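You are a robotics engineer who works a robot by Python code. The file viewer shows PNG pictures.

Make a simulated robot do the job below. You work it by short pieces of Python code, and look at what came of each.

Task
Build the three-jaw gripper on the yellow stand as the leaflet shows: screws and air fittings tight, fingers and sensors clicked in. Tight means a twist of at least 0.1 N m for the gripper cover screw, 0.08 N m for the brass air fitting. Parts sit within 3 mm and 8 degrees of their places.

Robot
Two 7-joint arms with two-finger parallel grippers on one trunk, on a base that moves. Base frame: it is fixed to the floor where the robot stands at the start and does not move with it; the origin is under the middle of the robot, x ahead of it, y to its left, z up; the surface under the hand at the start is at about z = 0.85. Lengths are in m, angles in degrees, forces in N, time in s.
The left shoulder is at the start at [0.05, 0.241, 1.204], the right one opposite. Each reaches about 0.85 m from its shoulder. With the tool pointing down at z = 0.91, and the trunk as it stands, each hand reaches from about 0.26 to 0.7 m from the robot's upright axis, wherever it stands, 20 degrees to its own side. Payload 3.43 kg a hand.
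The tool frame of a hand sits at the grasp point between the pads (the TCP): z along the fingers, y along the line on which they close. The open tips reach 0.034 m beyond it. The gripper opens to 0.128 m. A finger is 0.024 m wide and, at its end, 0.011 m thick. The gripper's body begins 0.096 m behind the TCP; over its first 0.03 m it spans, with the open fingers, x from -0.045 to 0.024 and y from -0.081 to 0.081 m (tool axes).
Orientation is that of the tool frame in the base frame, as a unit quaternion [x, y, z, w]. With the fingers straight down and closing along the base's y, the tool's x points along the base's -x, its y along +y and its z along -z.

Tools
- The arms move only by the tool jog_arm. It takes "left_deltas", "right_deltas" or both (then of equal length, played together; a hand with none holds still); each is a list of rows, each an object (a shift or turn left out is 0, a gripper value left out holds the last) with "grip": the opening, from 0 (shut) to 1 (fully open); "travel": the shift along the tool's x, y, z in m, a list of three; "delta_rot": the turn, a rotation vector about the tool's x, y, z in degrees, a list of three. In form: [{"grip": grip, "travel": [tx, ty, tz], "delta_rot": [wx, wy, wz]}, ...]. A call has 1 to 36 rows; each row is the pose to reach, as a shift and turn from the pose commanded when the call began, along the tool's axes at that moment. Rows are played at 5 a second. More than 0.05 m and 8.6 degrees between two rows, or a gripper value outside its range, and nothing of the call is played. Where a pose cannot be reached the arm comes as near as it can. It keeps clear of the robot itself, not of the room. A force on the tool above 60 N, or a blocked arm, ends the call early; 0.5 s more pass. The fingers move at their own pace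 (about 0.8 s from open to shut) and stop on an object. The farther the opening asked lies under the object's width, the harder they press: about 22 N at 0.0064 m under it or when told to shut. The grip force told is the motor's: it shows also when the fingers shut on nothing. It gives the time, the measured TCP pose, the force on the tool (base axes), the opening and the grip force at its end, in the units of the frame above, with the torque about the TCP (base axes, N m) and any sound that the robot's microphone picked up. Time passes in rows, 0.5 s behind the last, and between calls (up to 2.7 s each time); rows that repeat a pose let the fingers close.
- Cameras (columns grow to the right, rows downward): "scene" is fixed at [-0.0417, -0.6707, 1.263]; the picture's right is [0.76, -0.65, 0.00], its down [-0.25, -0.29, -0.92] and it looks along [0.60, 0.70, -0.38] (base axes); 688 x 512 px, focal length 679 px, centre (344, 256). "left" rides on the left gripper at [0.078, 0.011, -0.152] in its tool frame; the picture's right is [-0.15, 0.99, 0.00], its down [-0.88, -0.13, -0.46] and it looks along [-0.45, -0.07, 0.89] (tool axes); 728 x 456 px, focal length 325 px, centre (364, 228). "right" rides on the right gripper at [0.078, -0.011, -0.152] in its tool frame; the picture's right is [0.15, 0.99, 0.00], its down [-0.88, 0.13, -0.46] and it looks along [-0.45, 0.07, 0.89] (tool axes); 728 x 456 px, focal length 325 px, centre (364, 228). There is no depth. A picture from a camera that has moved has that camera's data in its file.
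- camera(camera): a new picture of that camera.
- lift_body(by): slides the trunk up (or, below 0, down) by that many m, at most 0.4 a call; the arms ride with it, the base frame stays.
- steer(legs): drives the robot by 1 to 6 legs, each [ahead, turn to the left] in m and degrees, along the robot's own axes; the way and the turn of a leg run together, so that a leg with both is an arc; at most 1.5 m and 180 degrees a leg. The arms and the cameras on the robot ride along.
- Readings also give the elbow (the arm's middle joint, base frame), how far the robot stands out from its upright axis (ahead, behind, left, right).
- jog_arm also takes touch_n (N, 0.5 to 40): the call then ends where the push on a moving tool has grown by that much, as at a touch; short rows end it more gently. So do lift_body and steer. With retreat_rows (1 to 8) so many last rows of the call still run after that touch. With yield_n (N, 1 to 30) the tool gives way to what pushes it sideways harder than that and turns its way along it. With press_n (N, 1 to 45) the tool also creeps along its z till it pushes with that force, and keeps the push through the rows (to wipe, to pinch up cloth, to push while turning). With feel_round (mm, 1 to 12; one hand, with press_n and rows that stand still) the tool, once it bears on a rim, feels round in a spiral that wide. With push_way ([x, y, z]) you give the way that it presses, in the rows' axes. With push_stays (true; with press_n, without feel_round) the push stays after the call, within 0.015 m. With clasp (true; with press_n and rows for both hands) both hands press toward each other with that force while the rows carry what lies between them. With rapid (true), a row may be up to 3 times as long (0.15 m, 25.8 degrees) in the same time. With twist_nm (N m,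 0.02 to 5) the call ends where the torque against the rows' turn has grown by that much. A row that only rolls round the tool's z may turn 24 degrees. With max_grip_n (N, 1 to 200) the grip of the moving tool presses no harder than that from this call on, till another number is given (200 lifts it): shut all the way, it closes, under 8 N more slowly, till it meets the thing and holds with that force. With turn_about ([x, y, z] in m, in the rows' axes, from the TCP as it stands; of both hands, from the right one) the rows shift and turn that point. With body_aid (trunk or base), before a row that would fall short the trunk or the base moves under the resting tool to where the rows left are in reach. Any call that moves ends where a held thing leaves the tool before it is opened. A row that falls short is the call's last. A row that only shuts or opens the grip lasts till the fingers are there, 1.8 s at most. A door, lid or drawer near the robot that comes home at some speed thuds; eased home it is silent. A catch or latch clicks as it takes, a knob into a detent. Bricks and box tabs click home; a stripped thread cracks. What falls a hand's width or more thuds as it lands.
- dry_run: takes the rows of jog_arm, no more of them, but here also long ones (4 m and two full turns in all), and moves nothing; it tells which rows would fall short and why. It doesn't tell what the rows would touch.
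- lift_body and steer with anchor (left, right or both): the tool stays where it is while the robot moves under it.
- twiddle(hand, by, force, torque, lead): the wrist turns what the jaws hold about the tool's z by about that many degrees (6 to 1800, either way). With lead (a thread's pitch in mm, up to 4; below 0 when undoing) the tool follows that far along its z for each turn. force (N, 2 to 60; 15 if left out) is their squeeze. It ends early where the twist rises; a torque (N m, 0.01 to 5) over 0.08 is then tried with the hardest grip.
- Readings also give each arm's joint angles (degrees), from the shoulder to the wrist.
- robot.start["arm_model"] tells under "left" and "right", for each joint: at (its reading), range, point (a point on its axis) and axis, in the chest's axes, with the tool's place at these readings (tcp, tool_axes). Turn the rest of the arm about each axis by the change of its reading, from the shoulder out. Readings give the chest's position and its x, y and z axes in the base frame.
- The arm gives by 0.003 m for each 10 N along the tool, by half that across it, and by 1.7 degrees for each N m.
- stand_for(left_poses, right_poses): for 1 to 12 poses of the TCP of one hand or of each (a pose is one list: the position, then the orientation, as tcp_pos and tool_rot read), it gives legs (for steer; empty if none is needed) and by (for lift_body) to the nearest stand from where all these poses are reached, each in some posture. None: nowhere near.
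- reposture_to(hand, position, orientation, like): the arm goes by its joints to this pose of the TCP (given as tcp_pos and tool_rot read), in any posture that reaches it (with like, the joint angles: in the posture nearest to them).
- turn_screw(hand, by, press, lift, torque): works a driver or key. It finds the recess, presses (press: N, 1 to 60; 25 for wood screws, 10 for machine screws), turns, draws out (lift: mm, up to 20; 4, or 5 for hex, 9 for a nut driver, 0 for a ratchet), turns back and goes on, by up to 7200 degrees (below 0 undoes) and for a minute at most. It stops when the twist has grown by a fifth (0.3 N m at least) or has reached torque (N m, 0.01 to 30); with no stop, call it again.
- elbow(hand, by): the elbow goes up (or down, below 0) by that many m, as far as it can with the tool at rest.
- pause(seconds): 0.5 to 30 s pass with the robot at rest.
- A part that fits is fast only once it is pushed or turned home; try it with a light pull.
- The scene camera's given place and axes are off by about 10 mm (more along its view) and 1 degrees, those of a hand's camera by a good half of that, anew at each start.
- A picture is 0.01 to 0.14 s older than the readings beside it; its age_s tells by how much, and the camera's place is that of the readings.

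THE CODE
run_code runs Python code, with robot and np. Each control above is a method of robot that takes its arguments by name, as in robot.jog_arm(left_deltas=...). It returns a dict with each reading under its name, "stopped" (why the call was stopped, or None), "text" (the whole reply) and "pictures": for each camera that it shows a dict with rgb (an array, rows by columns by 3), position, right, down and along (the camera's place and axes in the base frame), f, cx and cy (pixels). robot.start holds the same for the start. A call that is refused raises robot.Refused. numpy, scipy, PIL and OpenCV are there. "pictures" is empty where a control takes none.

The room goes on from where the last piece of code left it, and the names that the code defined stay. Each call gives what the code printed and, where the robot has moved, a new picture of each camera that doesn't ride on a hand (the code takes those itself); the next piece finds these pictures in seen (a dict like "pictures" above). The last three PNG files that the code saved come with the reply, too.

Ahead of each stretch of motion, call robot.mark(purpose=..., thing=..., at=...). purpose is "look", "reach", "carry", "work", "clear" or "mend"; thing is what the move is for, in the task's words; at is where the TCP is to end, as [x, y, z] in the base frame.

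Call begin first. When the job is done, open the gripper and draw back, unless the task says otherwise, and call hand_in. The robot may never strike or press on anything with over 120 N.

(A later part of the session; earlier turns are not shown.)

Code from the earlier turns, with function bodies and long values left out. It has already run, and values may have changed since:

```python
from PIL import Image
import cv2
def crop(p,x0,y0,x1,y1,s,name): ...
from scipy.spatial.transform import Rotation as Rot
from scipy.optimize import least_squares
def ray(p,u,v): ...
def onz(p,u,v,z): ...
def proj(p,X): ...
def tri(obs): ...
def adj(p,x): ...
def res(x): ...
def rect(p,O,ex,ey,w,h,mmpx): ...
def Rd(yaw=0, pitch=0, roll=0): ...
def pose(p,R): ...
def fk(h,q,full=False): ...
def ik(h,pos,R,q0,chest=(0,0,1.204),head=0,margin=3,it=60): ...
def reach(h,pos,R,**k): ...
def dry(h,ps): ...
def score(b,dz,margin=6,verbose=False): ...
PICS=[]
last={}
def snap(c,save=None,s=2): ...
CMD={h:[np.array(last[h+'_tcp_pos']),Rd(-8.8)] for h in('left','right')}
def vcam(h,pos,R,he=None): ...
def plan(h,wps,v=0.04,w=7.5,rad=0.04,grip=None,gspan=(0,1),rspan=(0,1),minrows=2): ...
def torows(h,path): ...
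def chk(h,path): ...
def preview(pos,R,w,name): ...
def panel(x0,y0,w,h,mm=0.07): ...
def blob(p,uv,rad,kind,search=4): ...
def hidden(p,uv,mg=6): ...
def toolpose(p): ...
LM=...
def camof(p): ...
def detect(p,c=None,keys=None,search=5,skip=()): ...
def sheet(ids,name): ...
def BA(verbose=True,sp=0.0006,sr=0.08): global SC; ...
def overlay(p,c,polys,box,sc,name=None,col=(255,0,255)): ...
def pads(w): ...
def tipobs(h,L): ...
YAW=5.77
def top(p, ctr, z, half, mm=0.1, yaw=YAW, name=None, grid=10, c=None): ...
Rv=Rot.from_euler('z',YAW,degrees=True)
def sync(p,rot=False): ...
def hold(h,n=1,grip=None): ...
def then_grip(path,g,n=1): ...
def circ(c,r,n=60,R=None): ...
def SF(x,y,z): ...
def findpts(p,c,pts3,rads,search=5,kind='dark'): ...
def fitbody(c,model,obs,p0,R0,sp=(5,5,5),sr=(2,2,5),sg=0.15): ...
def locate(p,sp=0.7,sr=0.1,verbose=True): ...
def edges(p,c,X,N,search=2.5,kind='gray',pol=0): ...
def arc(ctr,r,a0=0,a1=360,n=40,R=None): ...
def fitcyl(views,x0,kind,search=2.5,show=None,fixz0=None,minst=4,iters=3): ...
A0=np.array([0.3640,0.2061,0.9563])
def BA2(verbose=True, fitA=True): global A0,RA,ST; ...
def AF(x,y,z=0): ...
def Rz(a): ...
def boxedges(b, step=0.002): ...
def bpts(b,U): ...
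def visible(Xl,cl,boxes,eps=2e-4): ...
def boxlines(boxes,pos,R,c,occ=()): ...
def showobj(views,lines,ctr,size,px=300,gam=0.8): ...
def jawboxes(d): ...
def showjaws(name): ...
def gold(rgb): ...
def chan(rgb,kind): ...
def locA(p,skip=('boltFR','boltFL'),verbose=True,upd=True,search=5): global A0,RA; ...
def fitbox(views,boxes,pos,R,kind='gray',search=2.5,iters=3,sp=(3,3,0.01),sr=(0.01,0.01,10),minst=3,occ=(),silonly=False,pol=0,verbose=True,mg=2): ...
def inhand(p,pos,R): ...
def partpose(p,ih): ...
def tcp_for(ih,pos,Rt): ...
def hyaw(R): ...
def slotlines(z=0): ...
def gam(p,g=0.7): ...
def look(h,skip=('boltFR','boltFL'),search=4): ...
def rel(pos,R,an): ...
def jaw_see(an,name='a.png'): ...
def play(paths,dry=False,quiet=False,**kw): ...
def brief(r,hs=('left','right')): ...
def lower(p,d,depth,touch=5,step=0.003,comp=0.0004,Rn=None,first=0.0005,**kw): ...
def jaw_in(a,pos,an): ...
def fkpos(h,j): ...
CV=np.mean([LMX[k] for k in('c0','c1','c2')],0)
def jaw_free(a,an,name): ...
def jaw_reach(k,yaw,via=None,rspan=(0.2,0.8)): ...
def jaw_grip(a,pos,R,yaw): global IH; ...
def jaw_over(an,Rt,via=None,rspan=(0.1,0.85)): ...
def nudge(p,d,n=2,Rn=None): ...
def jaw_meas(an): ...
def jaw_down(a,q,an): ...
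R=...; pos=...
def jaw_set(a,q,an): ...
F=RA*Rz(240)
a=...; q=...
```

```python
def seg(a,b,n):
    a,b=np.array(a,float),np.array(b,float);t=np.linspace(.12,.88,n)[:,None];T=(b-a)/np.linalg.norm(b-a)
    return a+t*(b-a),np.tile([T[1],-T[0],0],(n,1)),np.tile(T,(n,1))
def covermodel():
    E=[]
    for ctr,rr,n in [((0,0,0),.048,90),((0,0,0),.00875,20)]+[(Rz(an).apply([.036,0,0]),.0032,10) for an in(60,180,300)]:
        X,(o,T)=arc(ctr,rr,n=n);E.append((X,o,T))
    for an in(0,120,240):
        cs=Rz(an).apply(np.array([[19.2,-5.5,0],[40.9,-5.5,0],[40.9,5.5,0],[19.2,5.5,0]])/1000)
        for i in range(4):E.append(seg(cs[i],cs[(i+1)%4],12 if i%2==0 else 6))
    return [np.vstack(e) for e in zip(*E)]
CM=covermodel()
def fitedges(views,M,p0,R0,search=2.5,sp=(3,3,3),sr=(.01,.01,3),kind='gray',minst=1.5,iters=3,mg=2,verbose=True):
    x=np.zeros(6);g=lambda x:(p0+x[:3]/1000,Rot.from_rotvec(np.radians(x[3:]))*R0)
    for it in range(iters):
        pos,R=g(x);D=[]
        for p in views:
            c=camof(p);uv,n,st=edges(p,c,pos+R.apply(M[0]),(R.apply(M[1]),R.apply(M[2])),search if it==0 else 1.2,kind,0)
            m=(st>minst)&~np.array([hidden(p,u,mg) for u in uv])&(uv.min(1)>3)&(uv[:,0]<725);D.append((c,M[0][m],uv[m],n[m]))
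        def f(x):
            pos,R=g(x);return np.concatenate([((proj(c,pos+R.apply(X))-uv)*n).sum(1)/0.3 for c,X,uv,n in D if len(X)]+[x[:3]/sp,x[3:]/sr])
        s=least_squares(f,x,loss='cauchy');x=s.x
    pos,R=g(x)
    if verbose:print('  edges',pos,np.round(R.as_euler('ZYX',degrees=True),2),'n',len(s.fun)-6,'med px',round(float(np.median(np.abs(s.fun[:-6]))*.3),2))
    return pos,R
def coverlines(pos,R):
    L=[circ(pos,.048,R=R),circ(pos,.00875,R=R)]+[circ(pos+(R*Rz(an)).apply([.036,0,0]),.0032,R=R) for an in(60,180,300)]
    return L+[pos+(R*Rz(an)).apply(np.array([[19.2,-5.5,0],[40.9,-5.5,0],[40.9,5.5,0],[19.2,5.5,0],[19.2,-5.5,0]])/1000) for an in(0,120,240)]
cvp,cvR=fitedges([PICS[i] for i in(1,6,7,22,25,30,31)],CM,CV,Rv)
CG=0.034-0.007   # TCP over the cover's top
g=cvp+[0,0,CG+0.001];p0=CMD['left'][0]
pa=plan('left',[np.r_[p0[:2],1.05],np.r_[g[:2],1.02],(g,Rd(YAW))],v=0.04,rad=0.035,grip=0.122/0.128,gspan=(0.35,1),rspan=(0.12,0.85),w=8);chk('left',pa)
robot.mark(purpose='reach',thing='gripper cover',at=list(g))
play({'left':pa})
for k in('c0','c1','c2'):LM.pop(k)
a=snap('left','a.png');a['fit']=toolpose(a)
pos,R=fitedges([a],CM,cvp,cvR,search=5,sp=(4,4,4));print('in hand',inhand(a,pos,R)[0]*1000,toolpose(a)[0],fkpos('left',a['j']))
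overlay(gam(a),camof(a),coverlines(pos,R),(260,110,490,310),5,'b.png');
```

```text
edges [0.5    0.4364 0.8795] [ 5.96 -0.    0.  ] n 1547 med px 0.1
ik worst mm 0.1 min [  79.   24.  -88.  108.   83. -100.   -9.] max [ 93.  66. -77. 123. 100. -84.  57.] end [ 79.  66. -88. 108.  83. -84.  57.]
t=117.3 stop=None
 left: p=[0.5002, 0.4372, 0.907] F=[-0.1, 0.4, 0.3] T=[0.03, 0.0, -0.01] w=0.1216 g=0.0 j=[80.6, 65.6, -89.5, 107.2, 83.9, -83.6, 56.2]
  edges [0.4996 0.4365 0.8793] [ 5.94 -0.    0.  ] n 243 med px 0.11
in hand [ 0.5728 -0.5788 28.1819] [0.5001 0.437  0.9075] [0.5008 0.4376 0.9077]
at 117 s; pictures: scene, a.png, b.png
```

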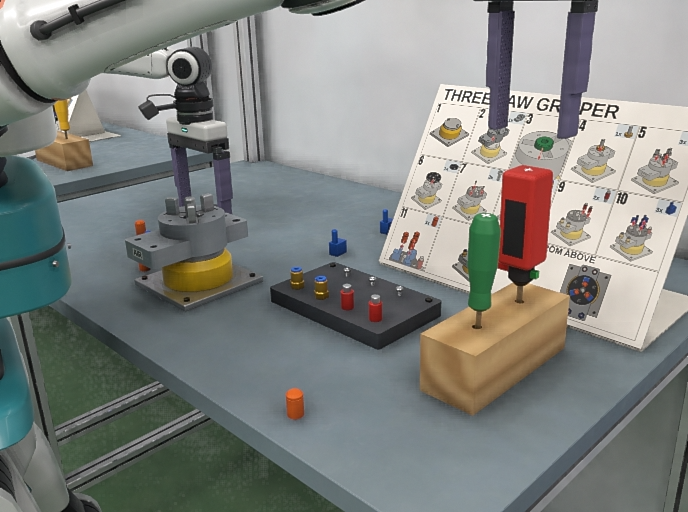

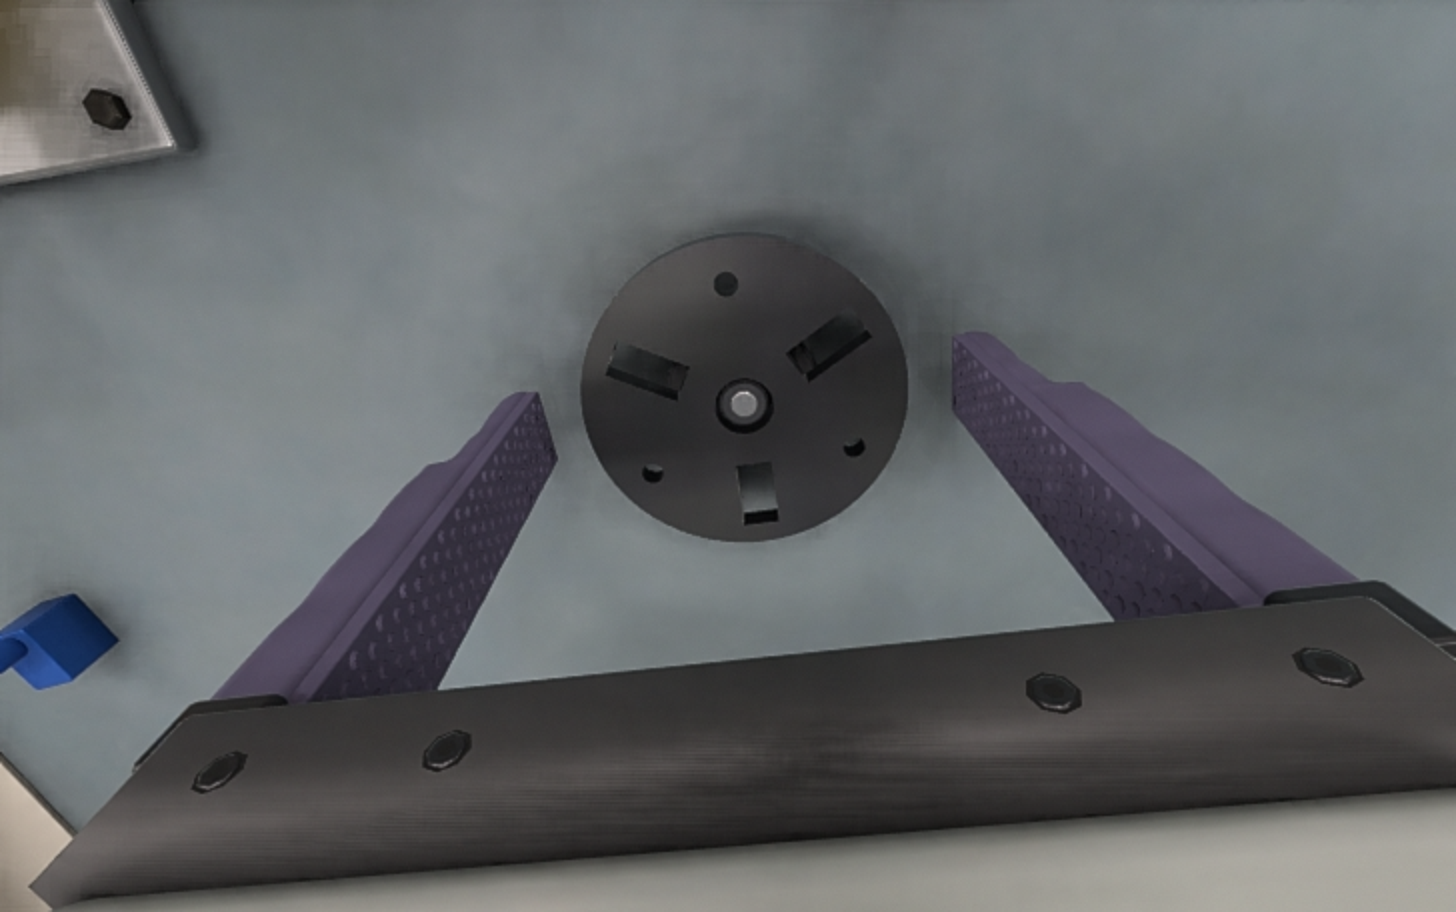

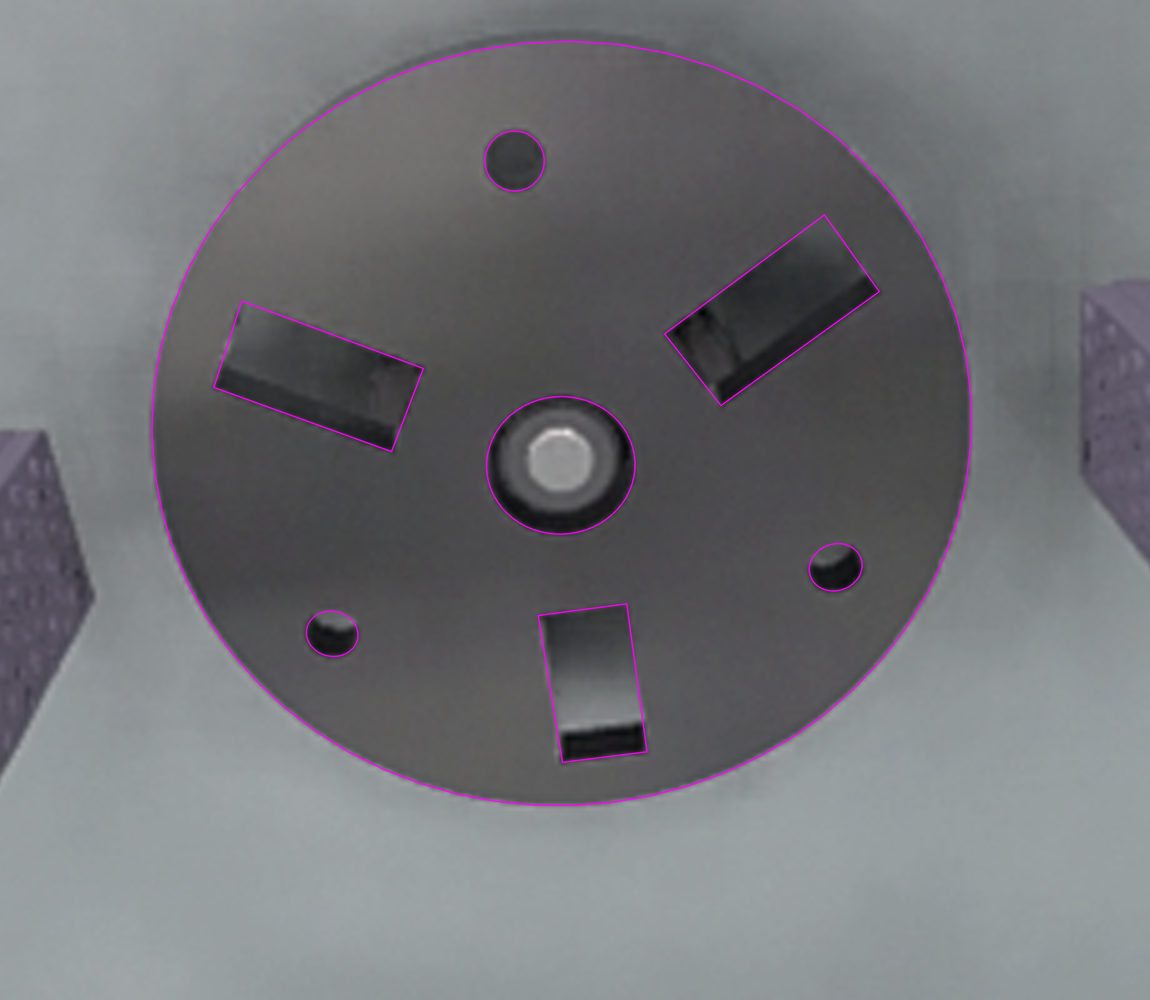

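```python
sync(a);p1=CMD['left'][0]+[-0.0003,-0.0005,-0.0013]
play({'left':then_grip([(p1,CMD['left'][1],None)],0.0)})
a1=snap('left');a1['fit']=toolpose(a1);pos,R=fitedges([a1],CM,cvp,cvR,search=3,sp=(4,4,4),sr=(.5,.5,3));IH=inhand(a1,pos,R);print('IH',IH[0]*1000,(Rd(0)*IH[1]).as_euler('ZYX',degrees=True))
Rt=Rz(-0.1)*CMD['left'][1]
tp=tcp_for(IH,A0+[0,0,0.0265+0.008+0.0055],Rt);p0=CMD['left'][0]
pa=plan('left',[np.r_[p0[:2],1.04],np.r_[tp[:2],1.045],(tp,Rt)],v=0.035,rad=0.04);chk('left',pa)
robot.mark(purpose='carry',thing='gripper cover',at=list(tp-[0,0,0.032]))
if last['left_gripper_width']>0.09:
    play({'left':pa+[pa[-1]]})
    def cover_meas(show=None):
        a=snap('left');detect(a,keys=['boltNR','boltNL','or1','trR','AairL','AairR','AsL','AsR'],search=4);c=locate(a)
        pos,R=partpose(a,IH);pos,R=fitedges([a],CM,pos,R,search=1.5,sp=(1,1,1),sr=(1,1,1),verbose=False)
        q=RA.inv().apply(pos+R.apply([0,0,-.008])-A0)*1000;e=(RA.inv()*R).as_euler('ZYX',degrees=True)
        print('  cover underside at',np.round(q,2),'rot',np.round(e,2),'F',last['left_ft_force'],'IH',np.round(inhand(a,pos,R)[0]*1000,1))
        if show:Image.fromarray(np.hstack([overlay(gam(a,.6),c,L,(275,100,475,300),5) for L in(coverlines(pos,R),[])])).save(show)
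        return a,q,e
    a,q,e=cover_meas('b.png');Image.fromarray(cv2.resize(a['rgb'],None,fx=1.5,fy=1.5)).save('a.png')
```

```text
t=118.7 stop=None
 left: p=[0.5001, 0.436, 0.9054] F=[-0.2, -0.1, -0.6] T=[0.0, -0.01, 0.01] w=0.0955 g=22.1 j=[80.4, 65.6, -89.6, 107.2, 83.7, -83.4, 56.3]
  edges [0.4995 0.4367 0.8783] [ 5.96 -0.03 -0.03] n 223 med px 0.19
IH [-0.0413  0.034  26.8723] [ 0.48   -0.1098 -0.1653]
ik worst mm 0.1 min [  81.   30.  -89.  108.   84. -101.   57.] max [ 97.  66. -81. 123. 101. -84. 108.] end [ 95.  30. -84. 123.  99. -95. 108.]
t=122.1 stop=None
 left: p=[0.3637, 0.2061, 1.0269] F=[-0.2, -0.2, -1.7] T=[-0.02, 0.02, 0.0] w=0.0955 g=21.8 j=[93.8, 30.4, -82.6, 123.4, 97.8, -96.0, 108.0]
 loc 56 [0.3625 0.2058 1.026 ] d [-0.61 -0.02 -0.82  0.1   0.1   0.  ] vs cmd mm [-0.6 -0.2 -0.3] deg [ 0.1   0.08 -0.06] {'boltNR': 0.3, 'boltNL': 0.0, 'or1': 0.1, 'trR': 0.2, 'AairL': 0.1, 'AairR': 0.1}
  cover underside at [-0.6  -0.04 31.67] rot [ 0.27 -0.   -0.23] F [-0.2, -0.2, -1.7] IH [-0.1  0.1 26.9]
at 122 s; pictures: scene, b.png, a.png
```

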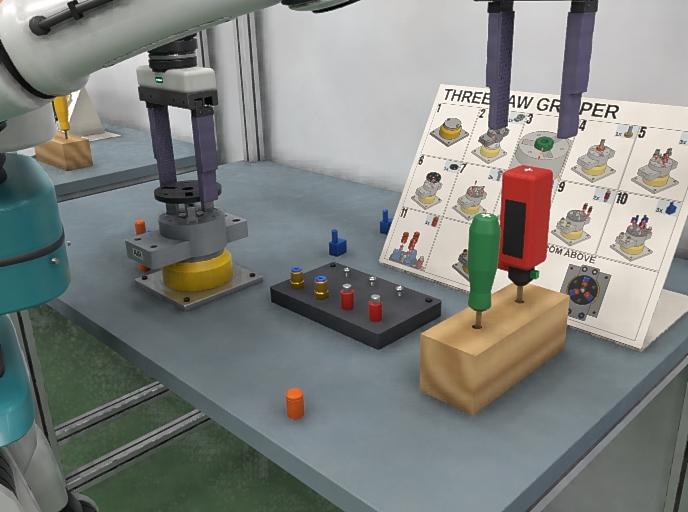

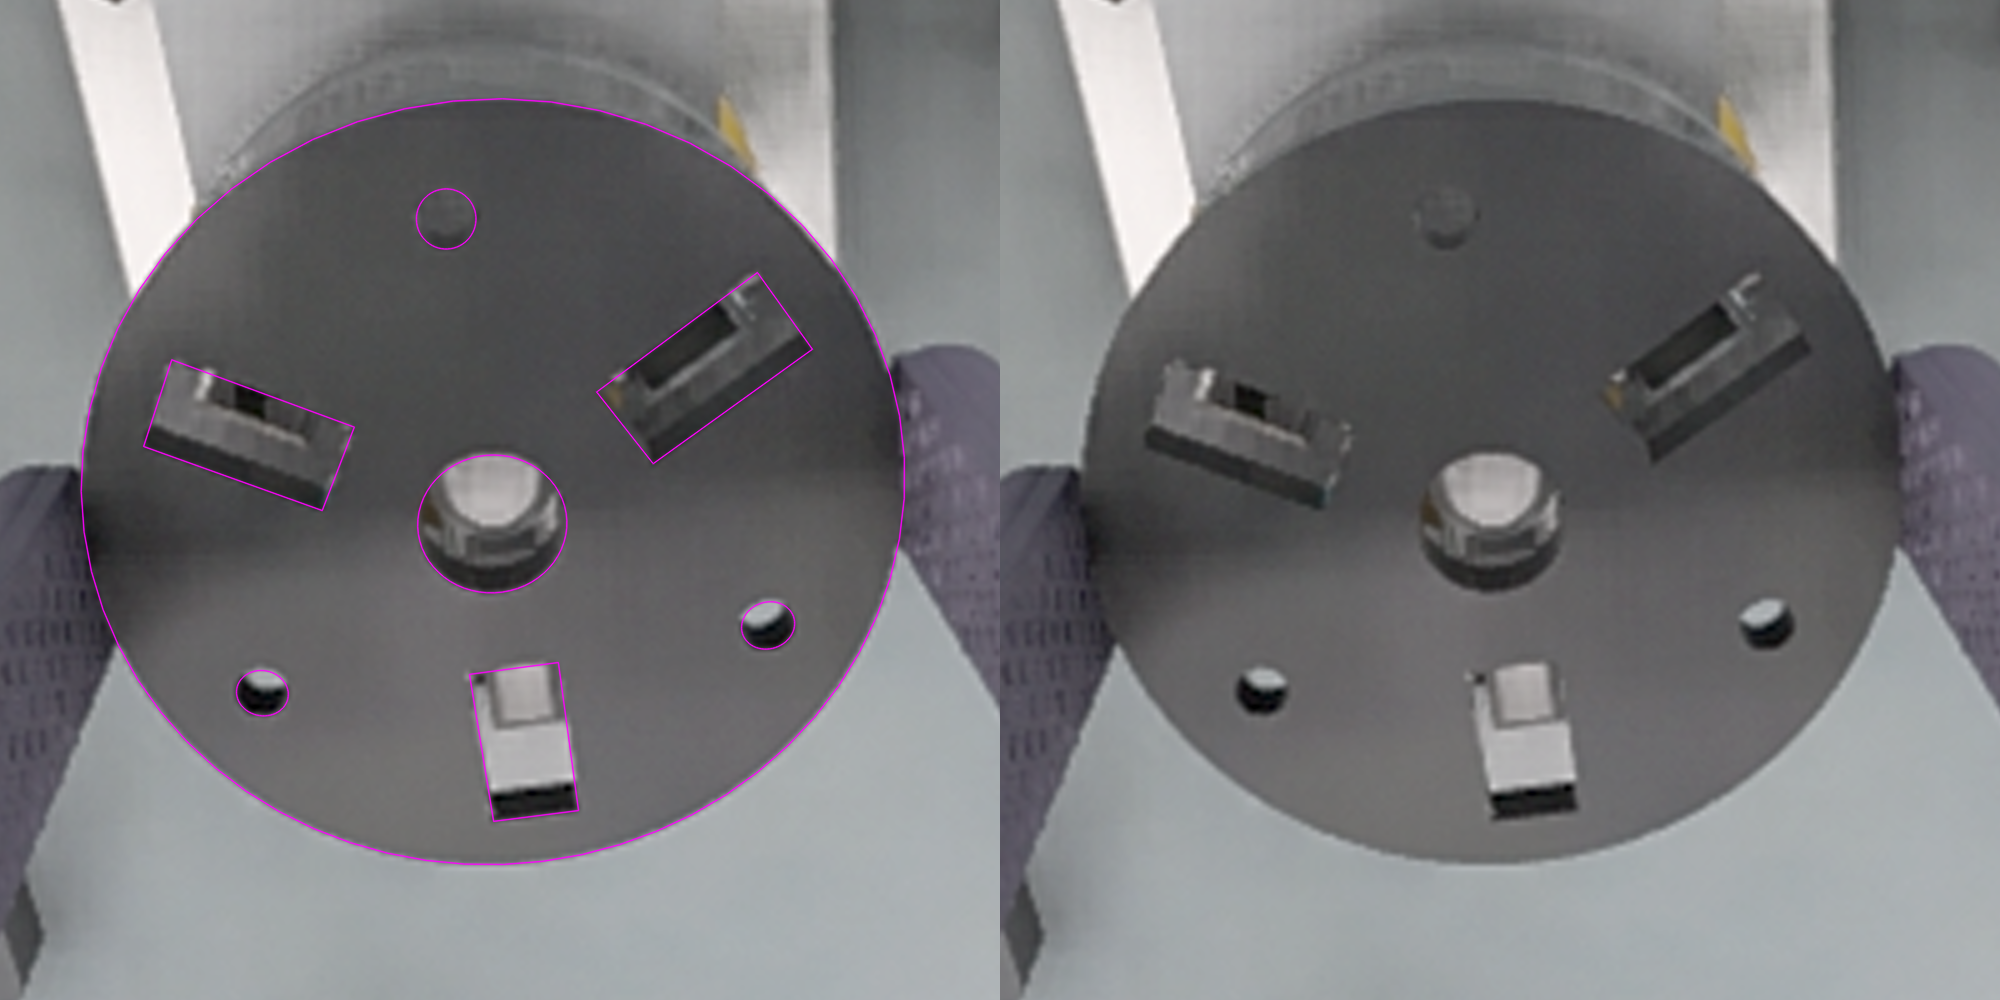

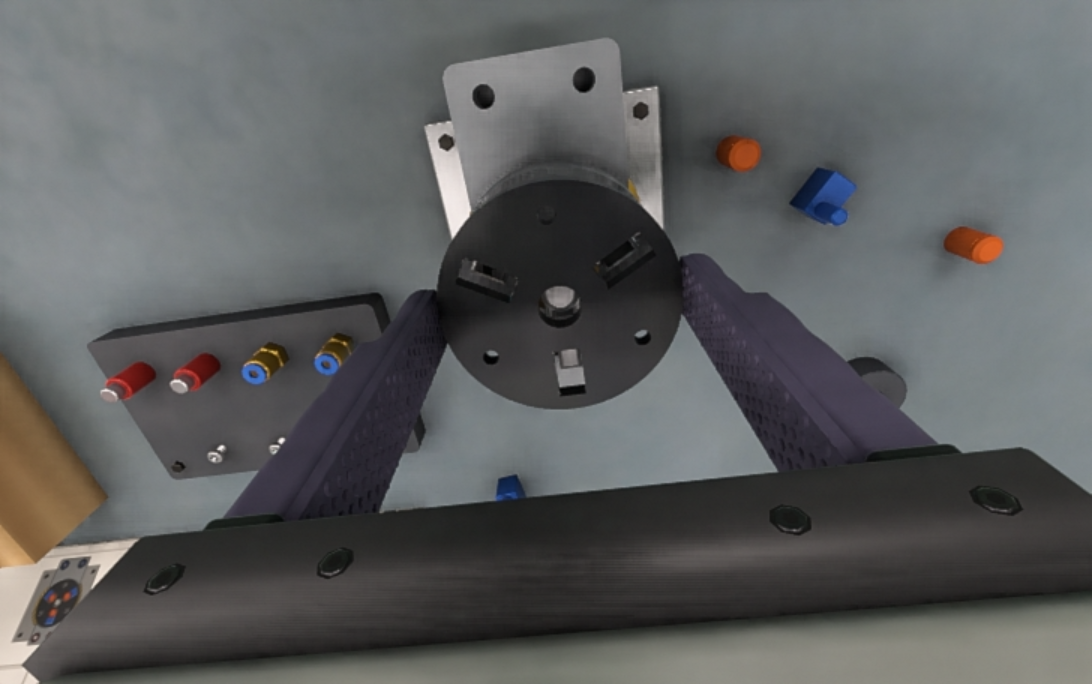

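```python
r=lower(a,RA.apply([0.0004,0,0]),0.014,touch=4,step=0.0018,comp=0)
a,q,e=cover_meas('b.png')
```

```text
shift mm [0.4  0.04 0.  ]
t=124.2 stop=None
 left: p=[0.3635, 0.206, 1.0129] F=[-1.2, 0.3, -1.1] T=[-0.01, 0.03, 0.03] w=0.0955 g=22.1 j=[92.2, 30.6, -83.9, 123.5, 95.6, -95.0, 107.6]
 loc 57 [0.3642 0.2058 1.0121] d [ 0.42 -0.01 -0.22  0.09  0.06  0.01] vs cmd mm [ 1.3 -0.1  0. ] deg [ 0.1   0.11 -0.06] {'boltNR': 0.4, 'boltNL': 0.0, 'or1': 0.1, 'trR': 0.1, 'AairL': 0.1, 'AairR': 0.1}
  cover underside at [ 1.03 -0.33 17.94] rot [ 0.17  0.27 -0.04] F [-1.2, 0.3, -1.1] IH [-0.1  0.  26.7]
at 124 s; pictures: scene, b.png
```

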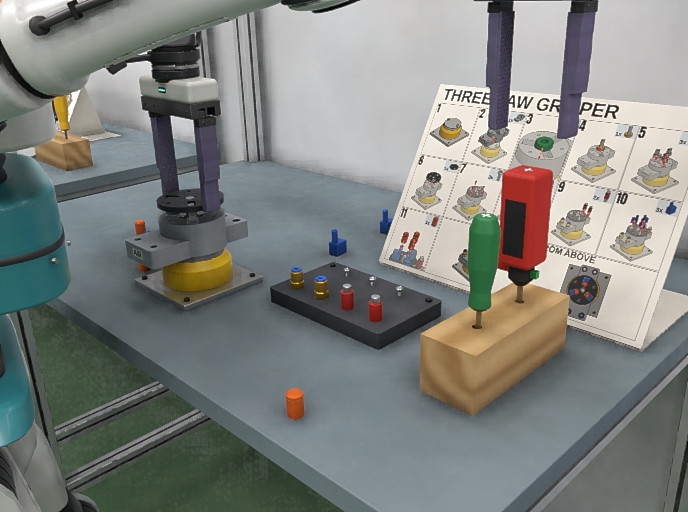

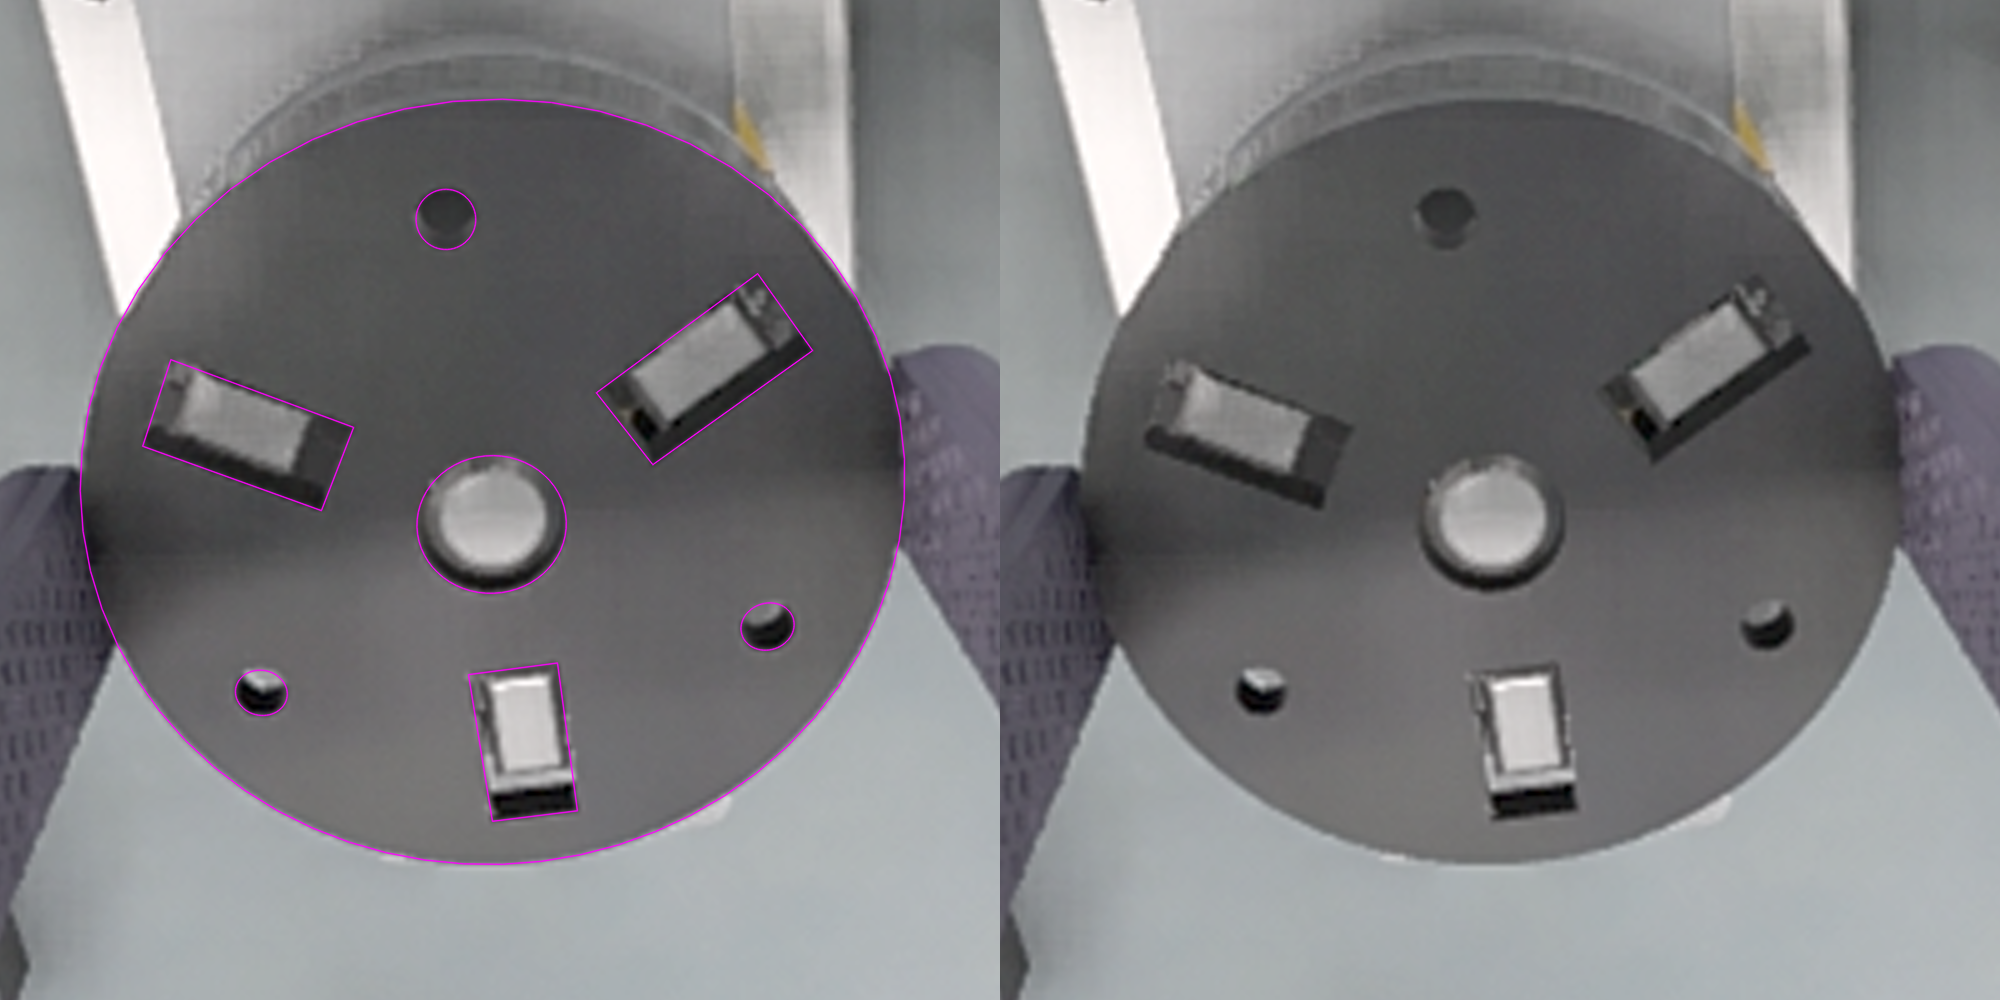

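```python
r=lower(a,RA.apply([-0.0010,0.0003,0]),0.0158,touch=5,step=0.003,comp=0)
a,q,e=cover_meas('b.png')
```

```text
shift mm [-1.03  0.2   0.  ]
t=125.9 stop=None
 left: p=[0.362, 0.2053, 0.9972] F=[0.2, 1.0, -0.5] T=[0.01, 0.02, 0.01] w=0.0955 g=21.7 j=[91.8, 30.6, -86.2, 124.1, 93.9, -93.2, 108.1]
 loc 58 [0.3625 0.2053 0.9969] d [ 0.35 -0.05 -0.53  0.11  0.06  0.07] vs cmd mm [-0.7 -0.6  0.6] deg [ 0.16 -0.   -0.05] {'boltNR': 0.1, 'boltNL': 0.0, 'or1': 0.1, 'trR': 0.1, 'AairL': 0.1, 'AairR': 0.0}
  cover underside at [-0.48 -0.52  2.14] rot [ 0.39 -0.59 -0.24] F [0.2, 1.0, -0.5] IH [-0.2  0.1 27.3]
at 126 s; pictures: scene, b.png
```

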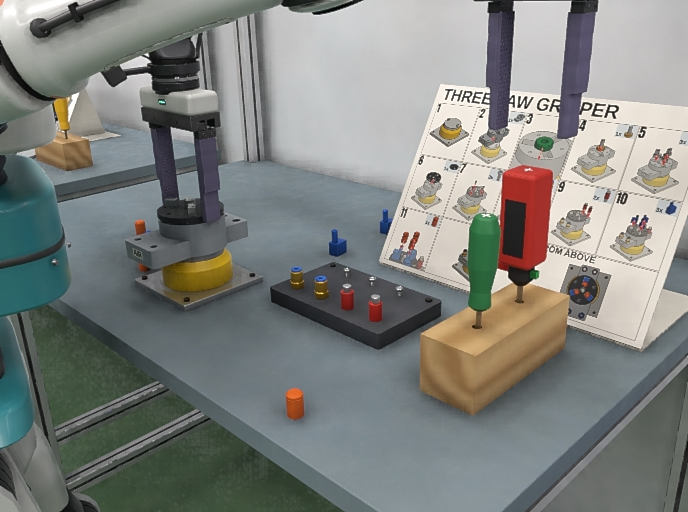

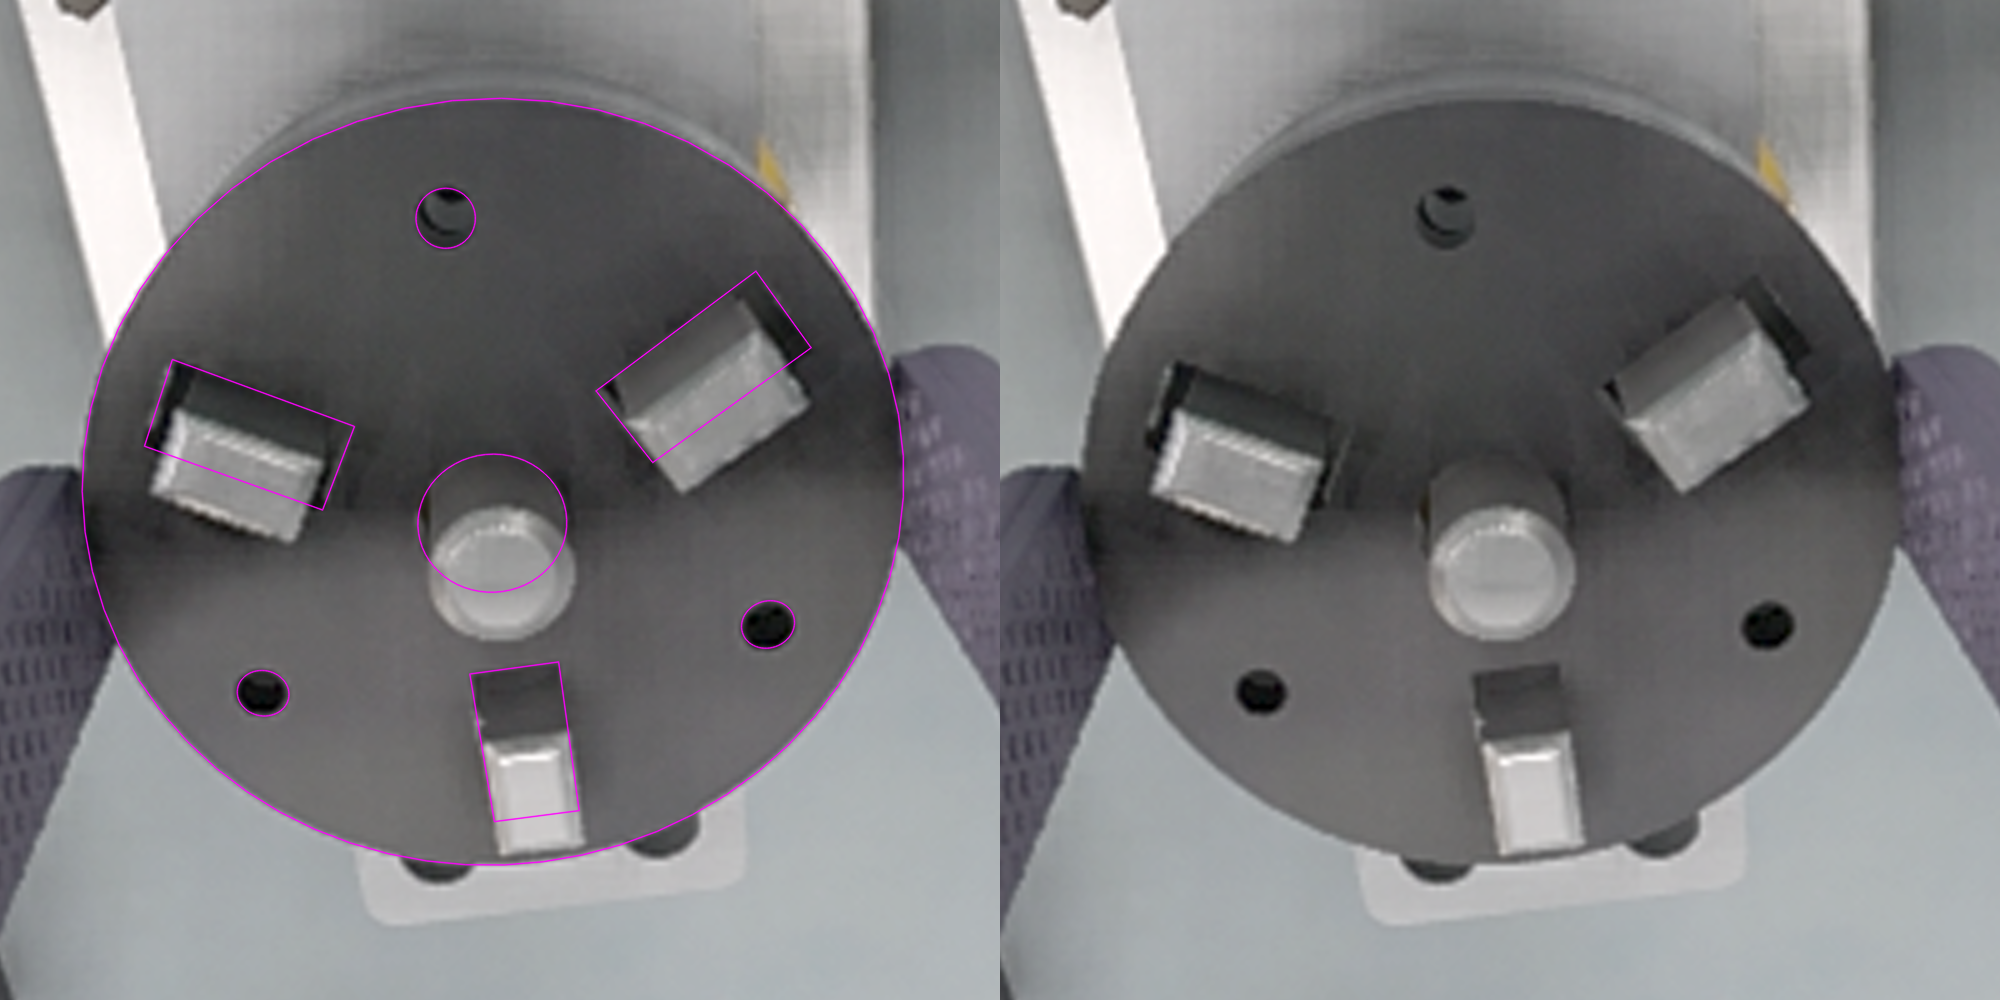

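```python
sync(a);Rn=Rz(-0.3)*CMD['left'][1];p1=CMD['left'][0]+RA.apply([0.0003,0.0006,0])
play({'left':[(p1-[0,0,z],Rn,None) for z in(0.0005,0.0015,0.0028)]})
a,q,e=cover_meas('b.png')
```

```text
t=127.0 stop=None
 left: p=[0.3638, 0.2062, 0.9957] F=[-0.1, 0.4, -1.1] T=[0.02, 0.05, 0.01] w=0.0955 g=22.1 j=[91.6, 30.9, -86.3, 124.2, 93.6, -93.0, 107.8]
 loc 59 [0.3629 0.2066 0.9957] d [-0.79 -0.09  0.29  0.04  0.05 -0.02] vs cmd mm [0.1 0.7 1.6] deg [0.02 0.05 0.19] {'boltNR': 0.5, 'boltNL': 0.2, 'or1': 0.5, 'trR': 0.2, 'AairL': 0.3, 'AairR': 0.1, 'AsR': 5.2}
  cover underside at [0.01 0.52 0.89] rot [ 0.18 -0.7  -0.06] F [-0.1, 0.4, -1.1] IH [-0.2 -0.1 27.4]
at 127 s; pictures: scene, b.png
```

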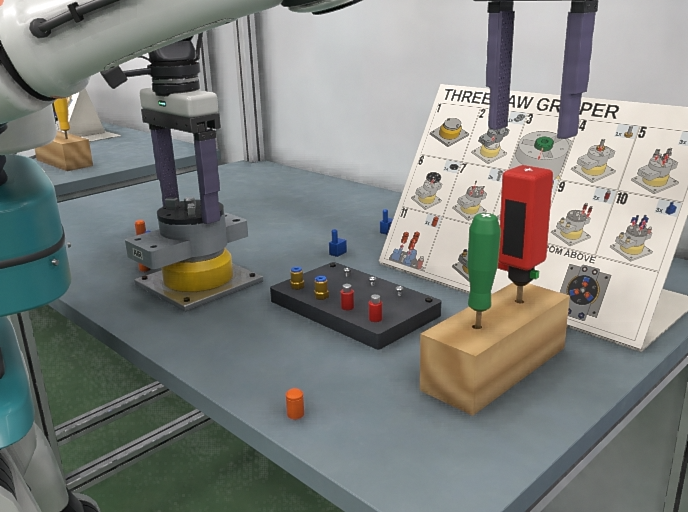

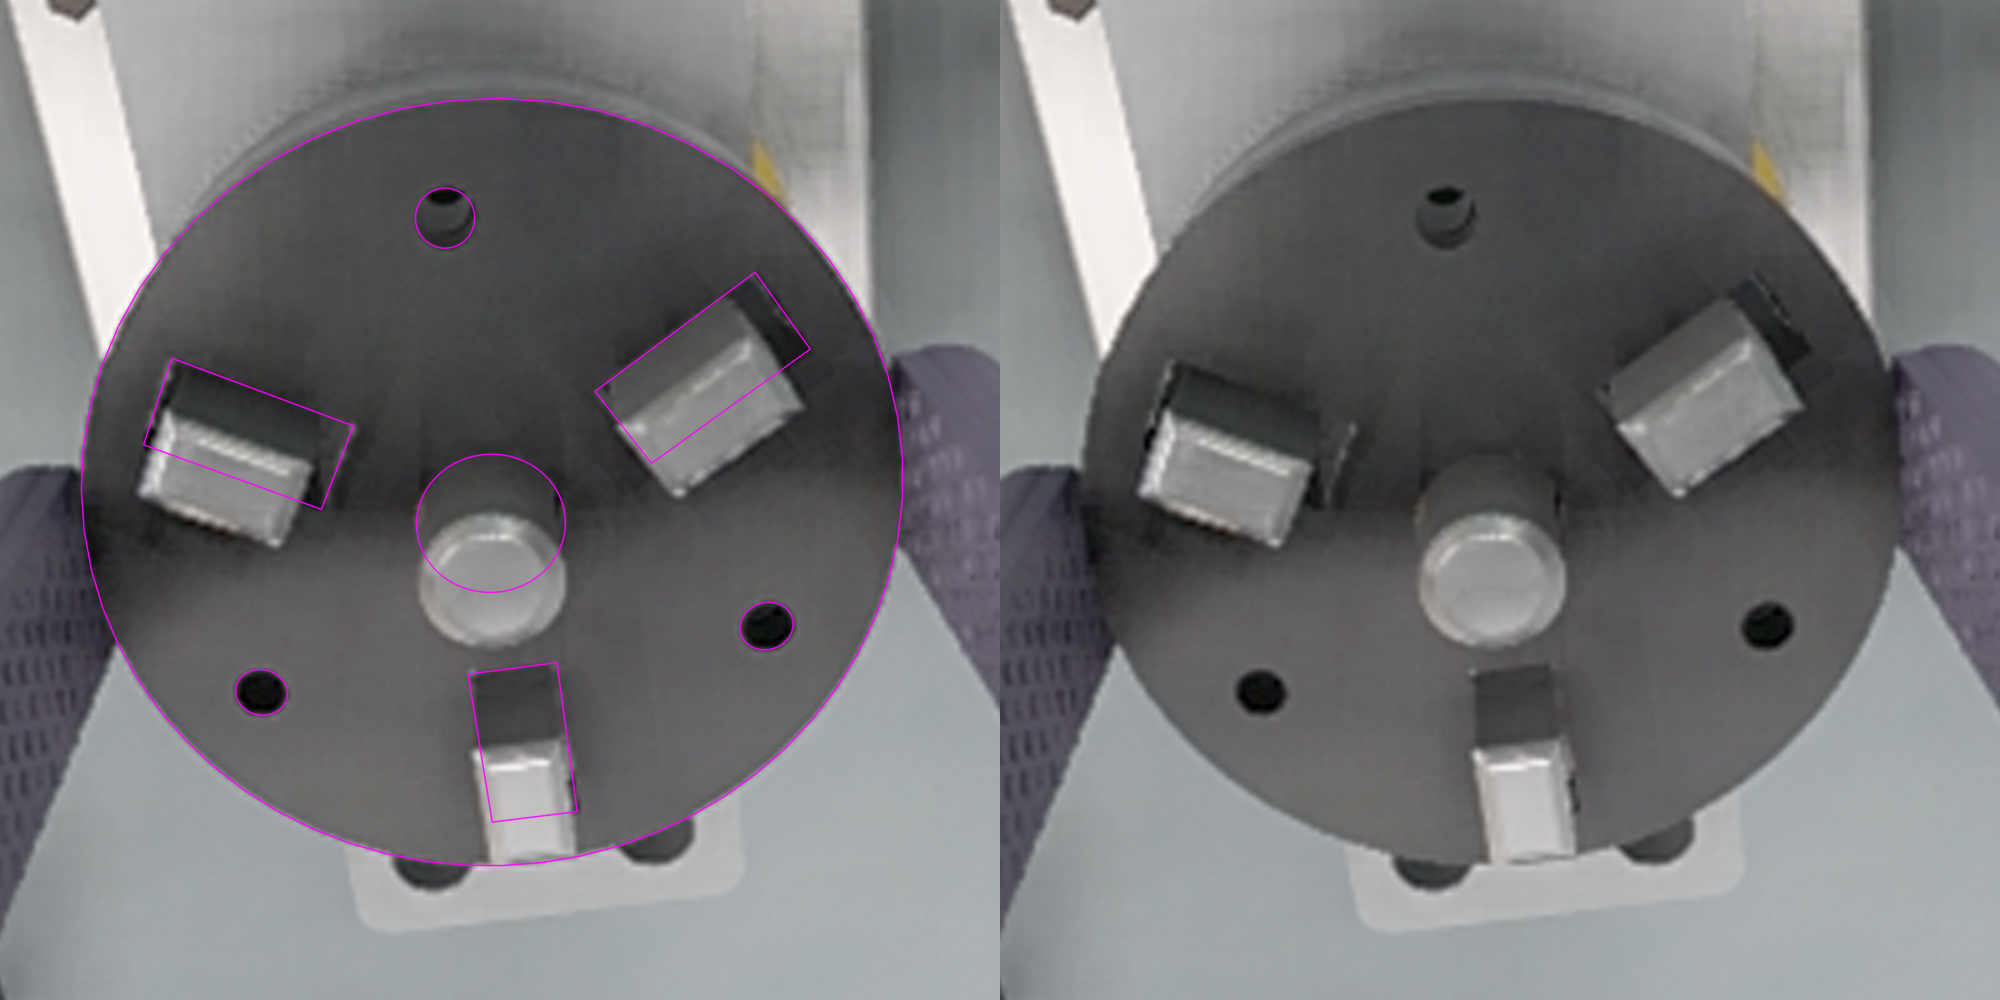

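```python
def cover_meas(show=None,a=None,free=False):
    a=a or snap('left');detect(a,keys=['boltNR','boltNL','or1','trR','AairL','AairR'],search=4);c=locate(a)
    if free: pos,R=fitedges([a],CM,A0+[0,0,0.008],RA,search=2,sp=(1,1,.3),sr=(.2,.2,1),verbose=False)
    else: pos,R=partpose(a,IH);pos,R=fitedges([a],CM,pos,R,search=1.5,sp=(1,1,1),sr=(1,1,1),verbose=False)
    q=RA.inv().apply(pos+R.apply([0,0,-.008])-A0)*1000;e=(RA.inv()*R).as_euler('ZYX',degrees=True)
    print('  cover underside at',np.round(q,2),'rot',np.round(e,2),'F',last['left_ft_force'],'IH',np.round(inhand(a,pos,R)[0]*1000,1))
    if show:Image.fromarray(np.hstack([overlay(gam(a,.6),c,L,(275,100,475,300),5) for L in(coverlines(pos,R),[])])).save(show)
    return a,q,e
a,q,e=cover_meas(a=a)
sync(a);p1=CMD['left'][0]+RA.apply([-q[0]/2000,-q[1]/1000,0])
play({'left':[(p1-[0,0,z],CMD['left'][1],None) for z in(0.0008,0.0016)]})
a,q,e=cover_meas()
if np.hypot(*q[:2])<0.6:
    robot.mark(purpose='clear',thing='gripper cover',at=[0.363,0.206,1.06])
    play({'left':hold('left',1,0.112/0.128)});a,q,e=cover_meas('b.png',free=True)
```

```text
loc 59 [0.3628 0.2066 0.9952] d [-0.87 -0.1  -0.22  0.01  0.02 -0.04] vs cmd mm [0.1 0.6 1.1] deg [-0.01  0.02  0.17] {'boltNR': 0.4, 'boltNL': 0.1, 'or1': 0.2, 'trR': 0.1, 'AairL': 0.2, 'AairR': 0.1}
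  cover underside at [-0.05  0.49  0.39] rot [ 0.17 -0.74 -0.1 ] F [-0.1, 0.4, -1.1] IH [-0.2 -0.1 27.4]
t=127.5 stop=None
 left: p=[0.3638, 0.2055, 0.9949] F=[0.8, 0.9, 3.6] T=[-0.13, 0.03, 0.05] w=0.0955 g=21.9 j=[91.5, 30.8, -86.4, 124.1, 93.5, -93.0, 107.8]
 loc 60 [0.3629 0.2064 0.9941] d [-0.97  0.21  0.1   0.05  0.02  0.01] vs cmd mm [-0.   0.3  0.5] deg [0.17 0.07 0.22] {'boltNR': 0.1, 'boltNL': 0.1, 'or1': 0.1, 'trR': 0.0, 'AairL': 0.0, 'AairR': 0.1}
  cover underside at [-0.03  0.44 -0.69] rot [ 0.18 -0.58  0.09] F [0.8, 0.9, 3.6] IH [-0.2 -0.1 27.4]
t=128.7 stop=None
 left: p=[0.3637, 0.2054, 0.9949] F=[-0.2, 0.7, 0.6] T=[0.04, 0.04, 0.0] w=0.1121 g=0.1 j=[91.5, 30.8, -86.4, 124.1, 93.5, -93.0, 107.8]
 loc 61 [0.3628 0.2064 0.994 ] d [-1.    0.21 -0.07  0.08  0.07  0.01] vs cmd mm [-0.1  0.3  0.4] deg [0.2  0.06 0.21] {'boltNR': 0.1, 'boltNL': 0.1, 'or1': 0.1, 'trR': 0.0, 'AairL': 0.0, 'AairR': 0.1}
  cover underside at [-0.09  0.43 -0.78] rot [ 0.21 -0.54  0.14] F [-0.2, 0.7, 0.6] IH [-0.2 -0.1 27.3]
at 129 s; pictures: scene, b.png
```

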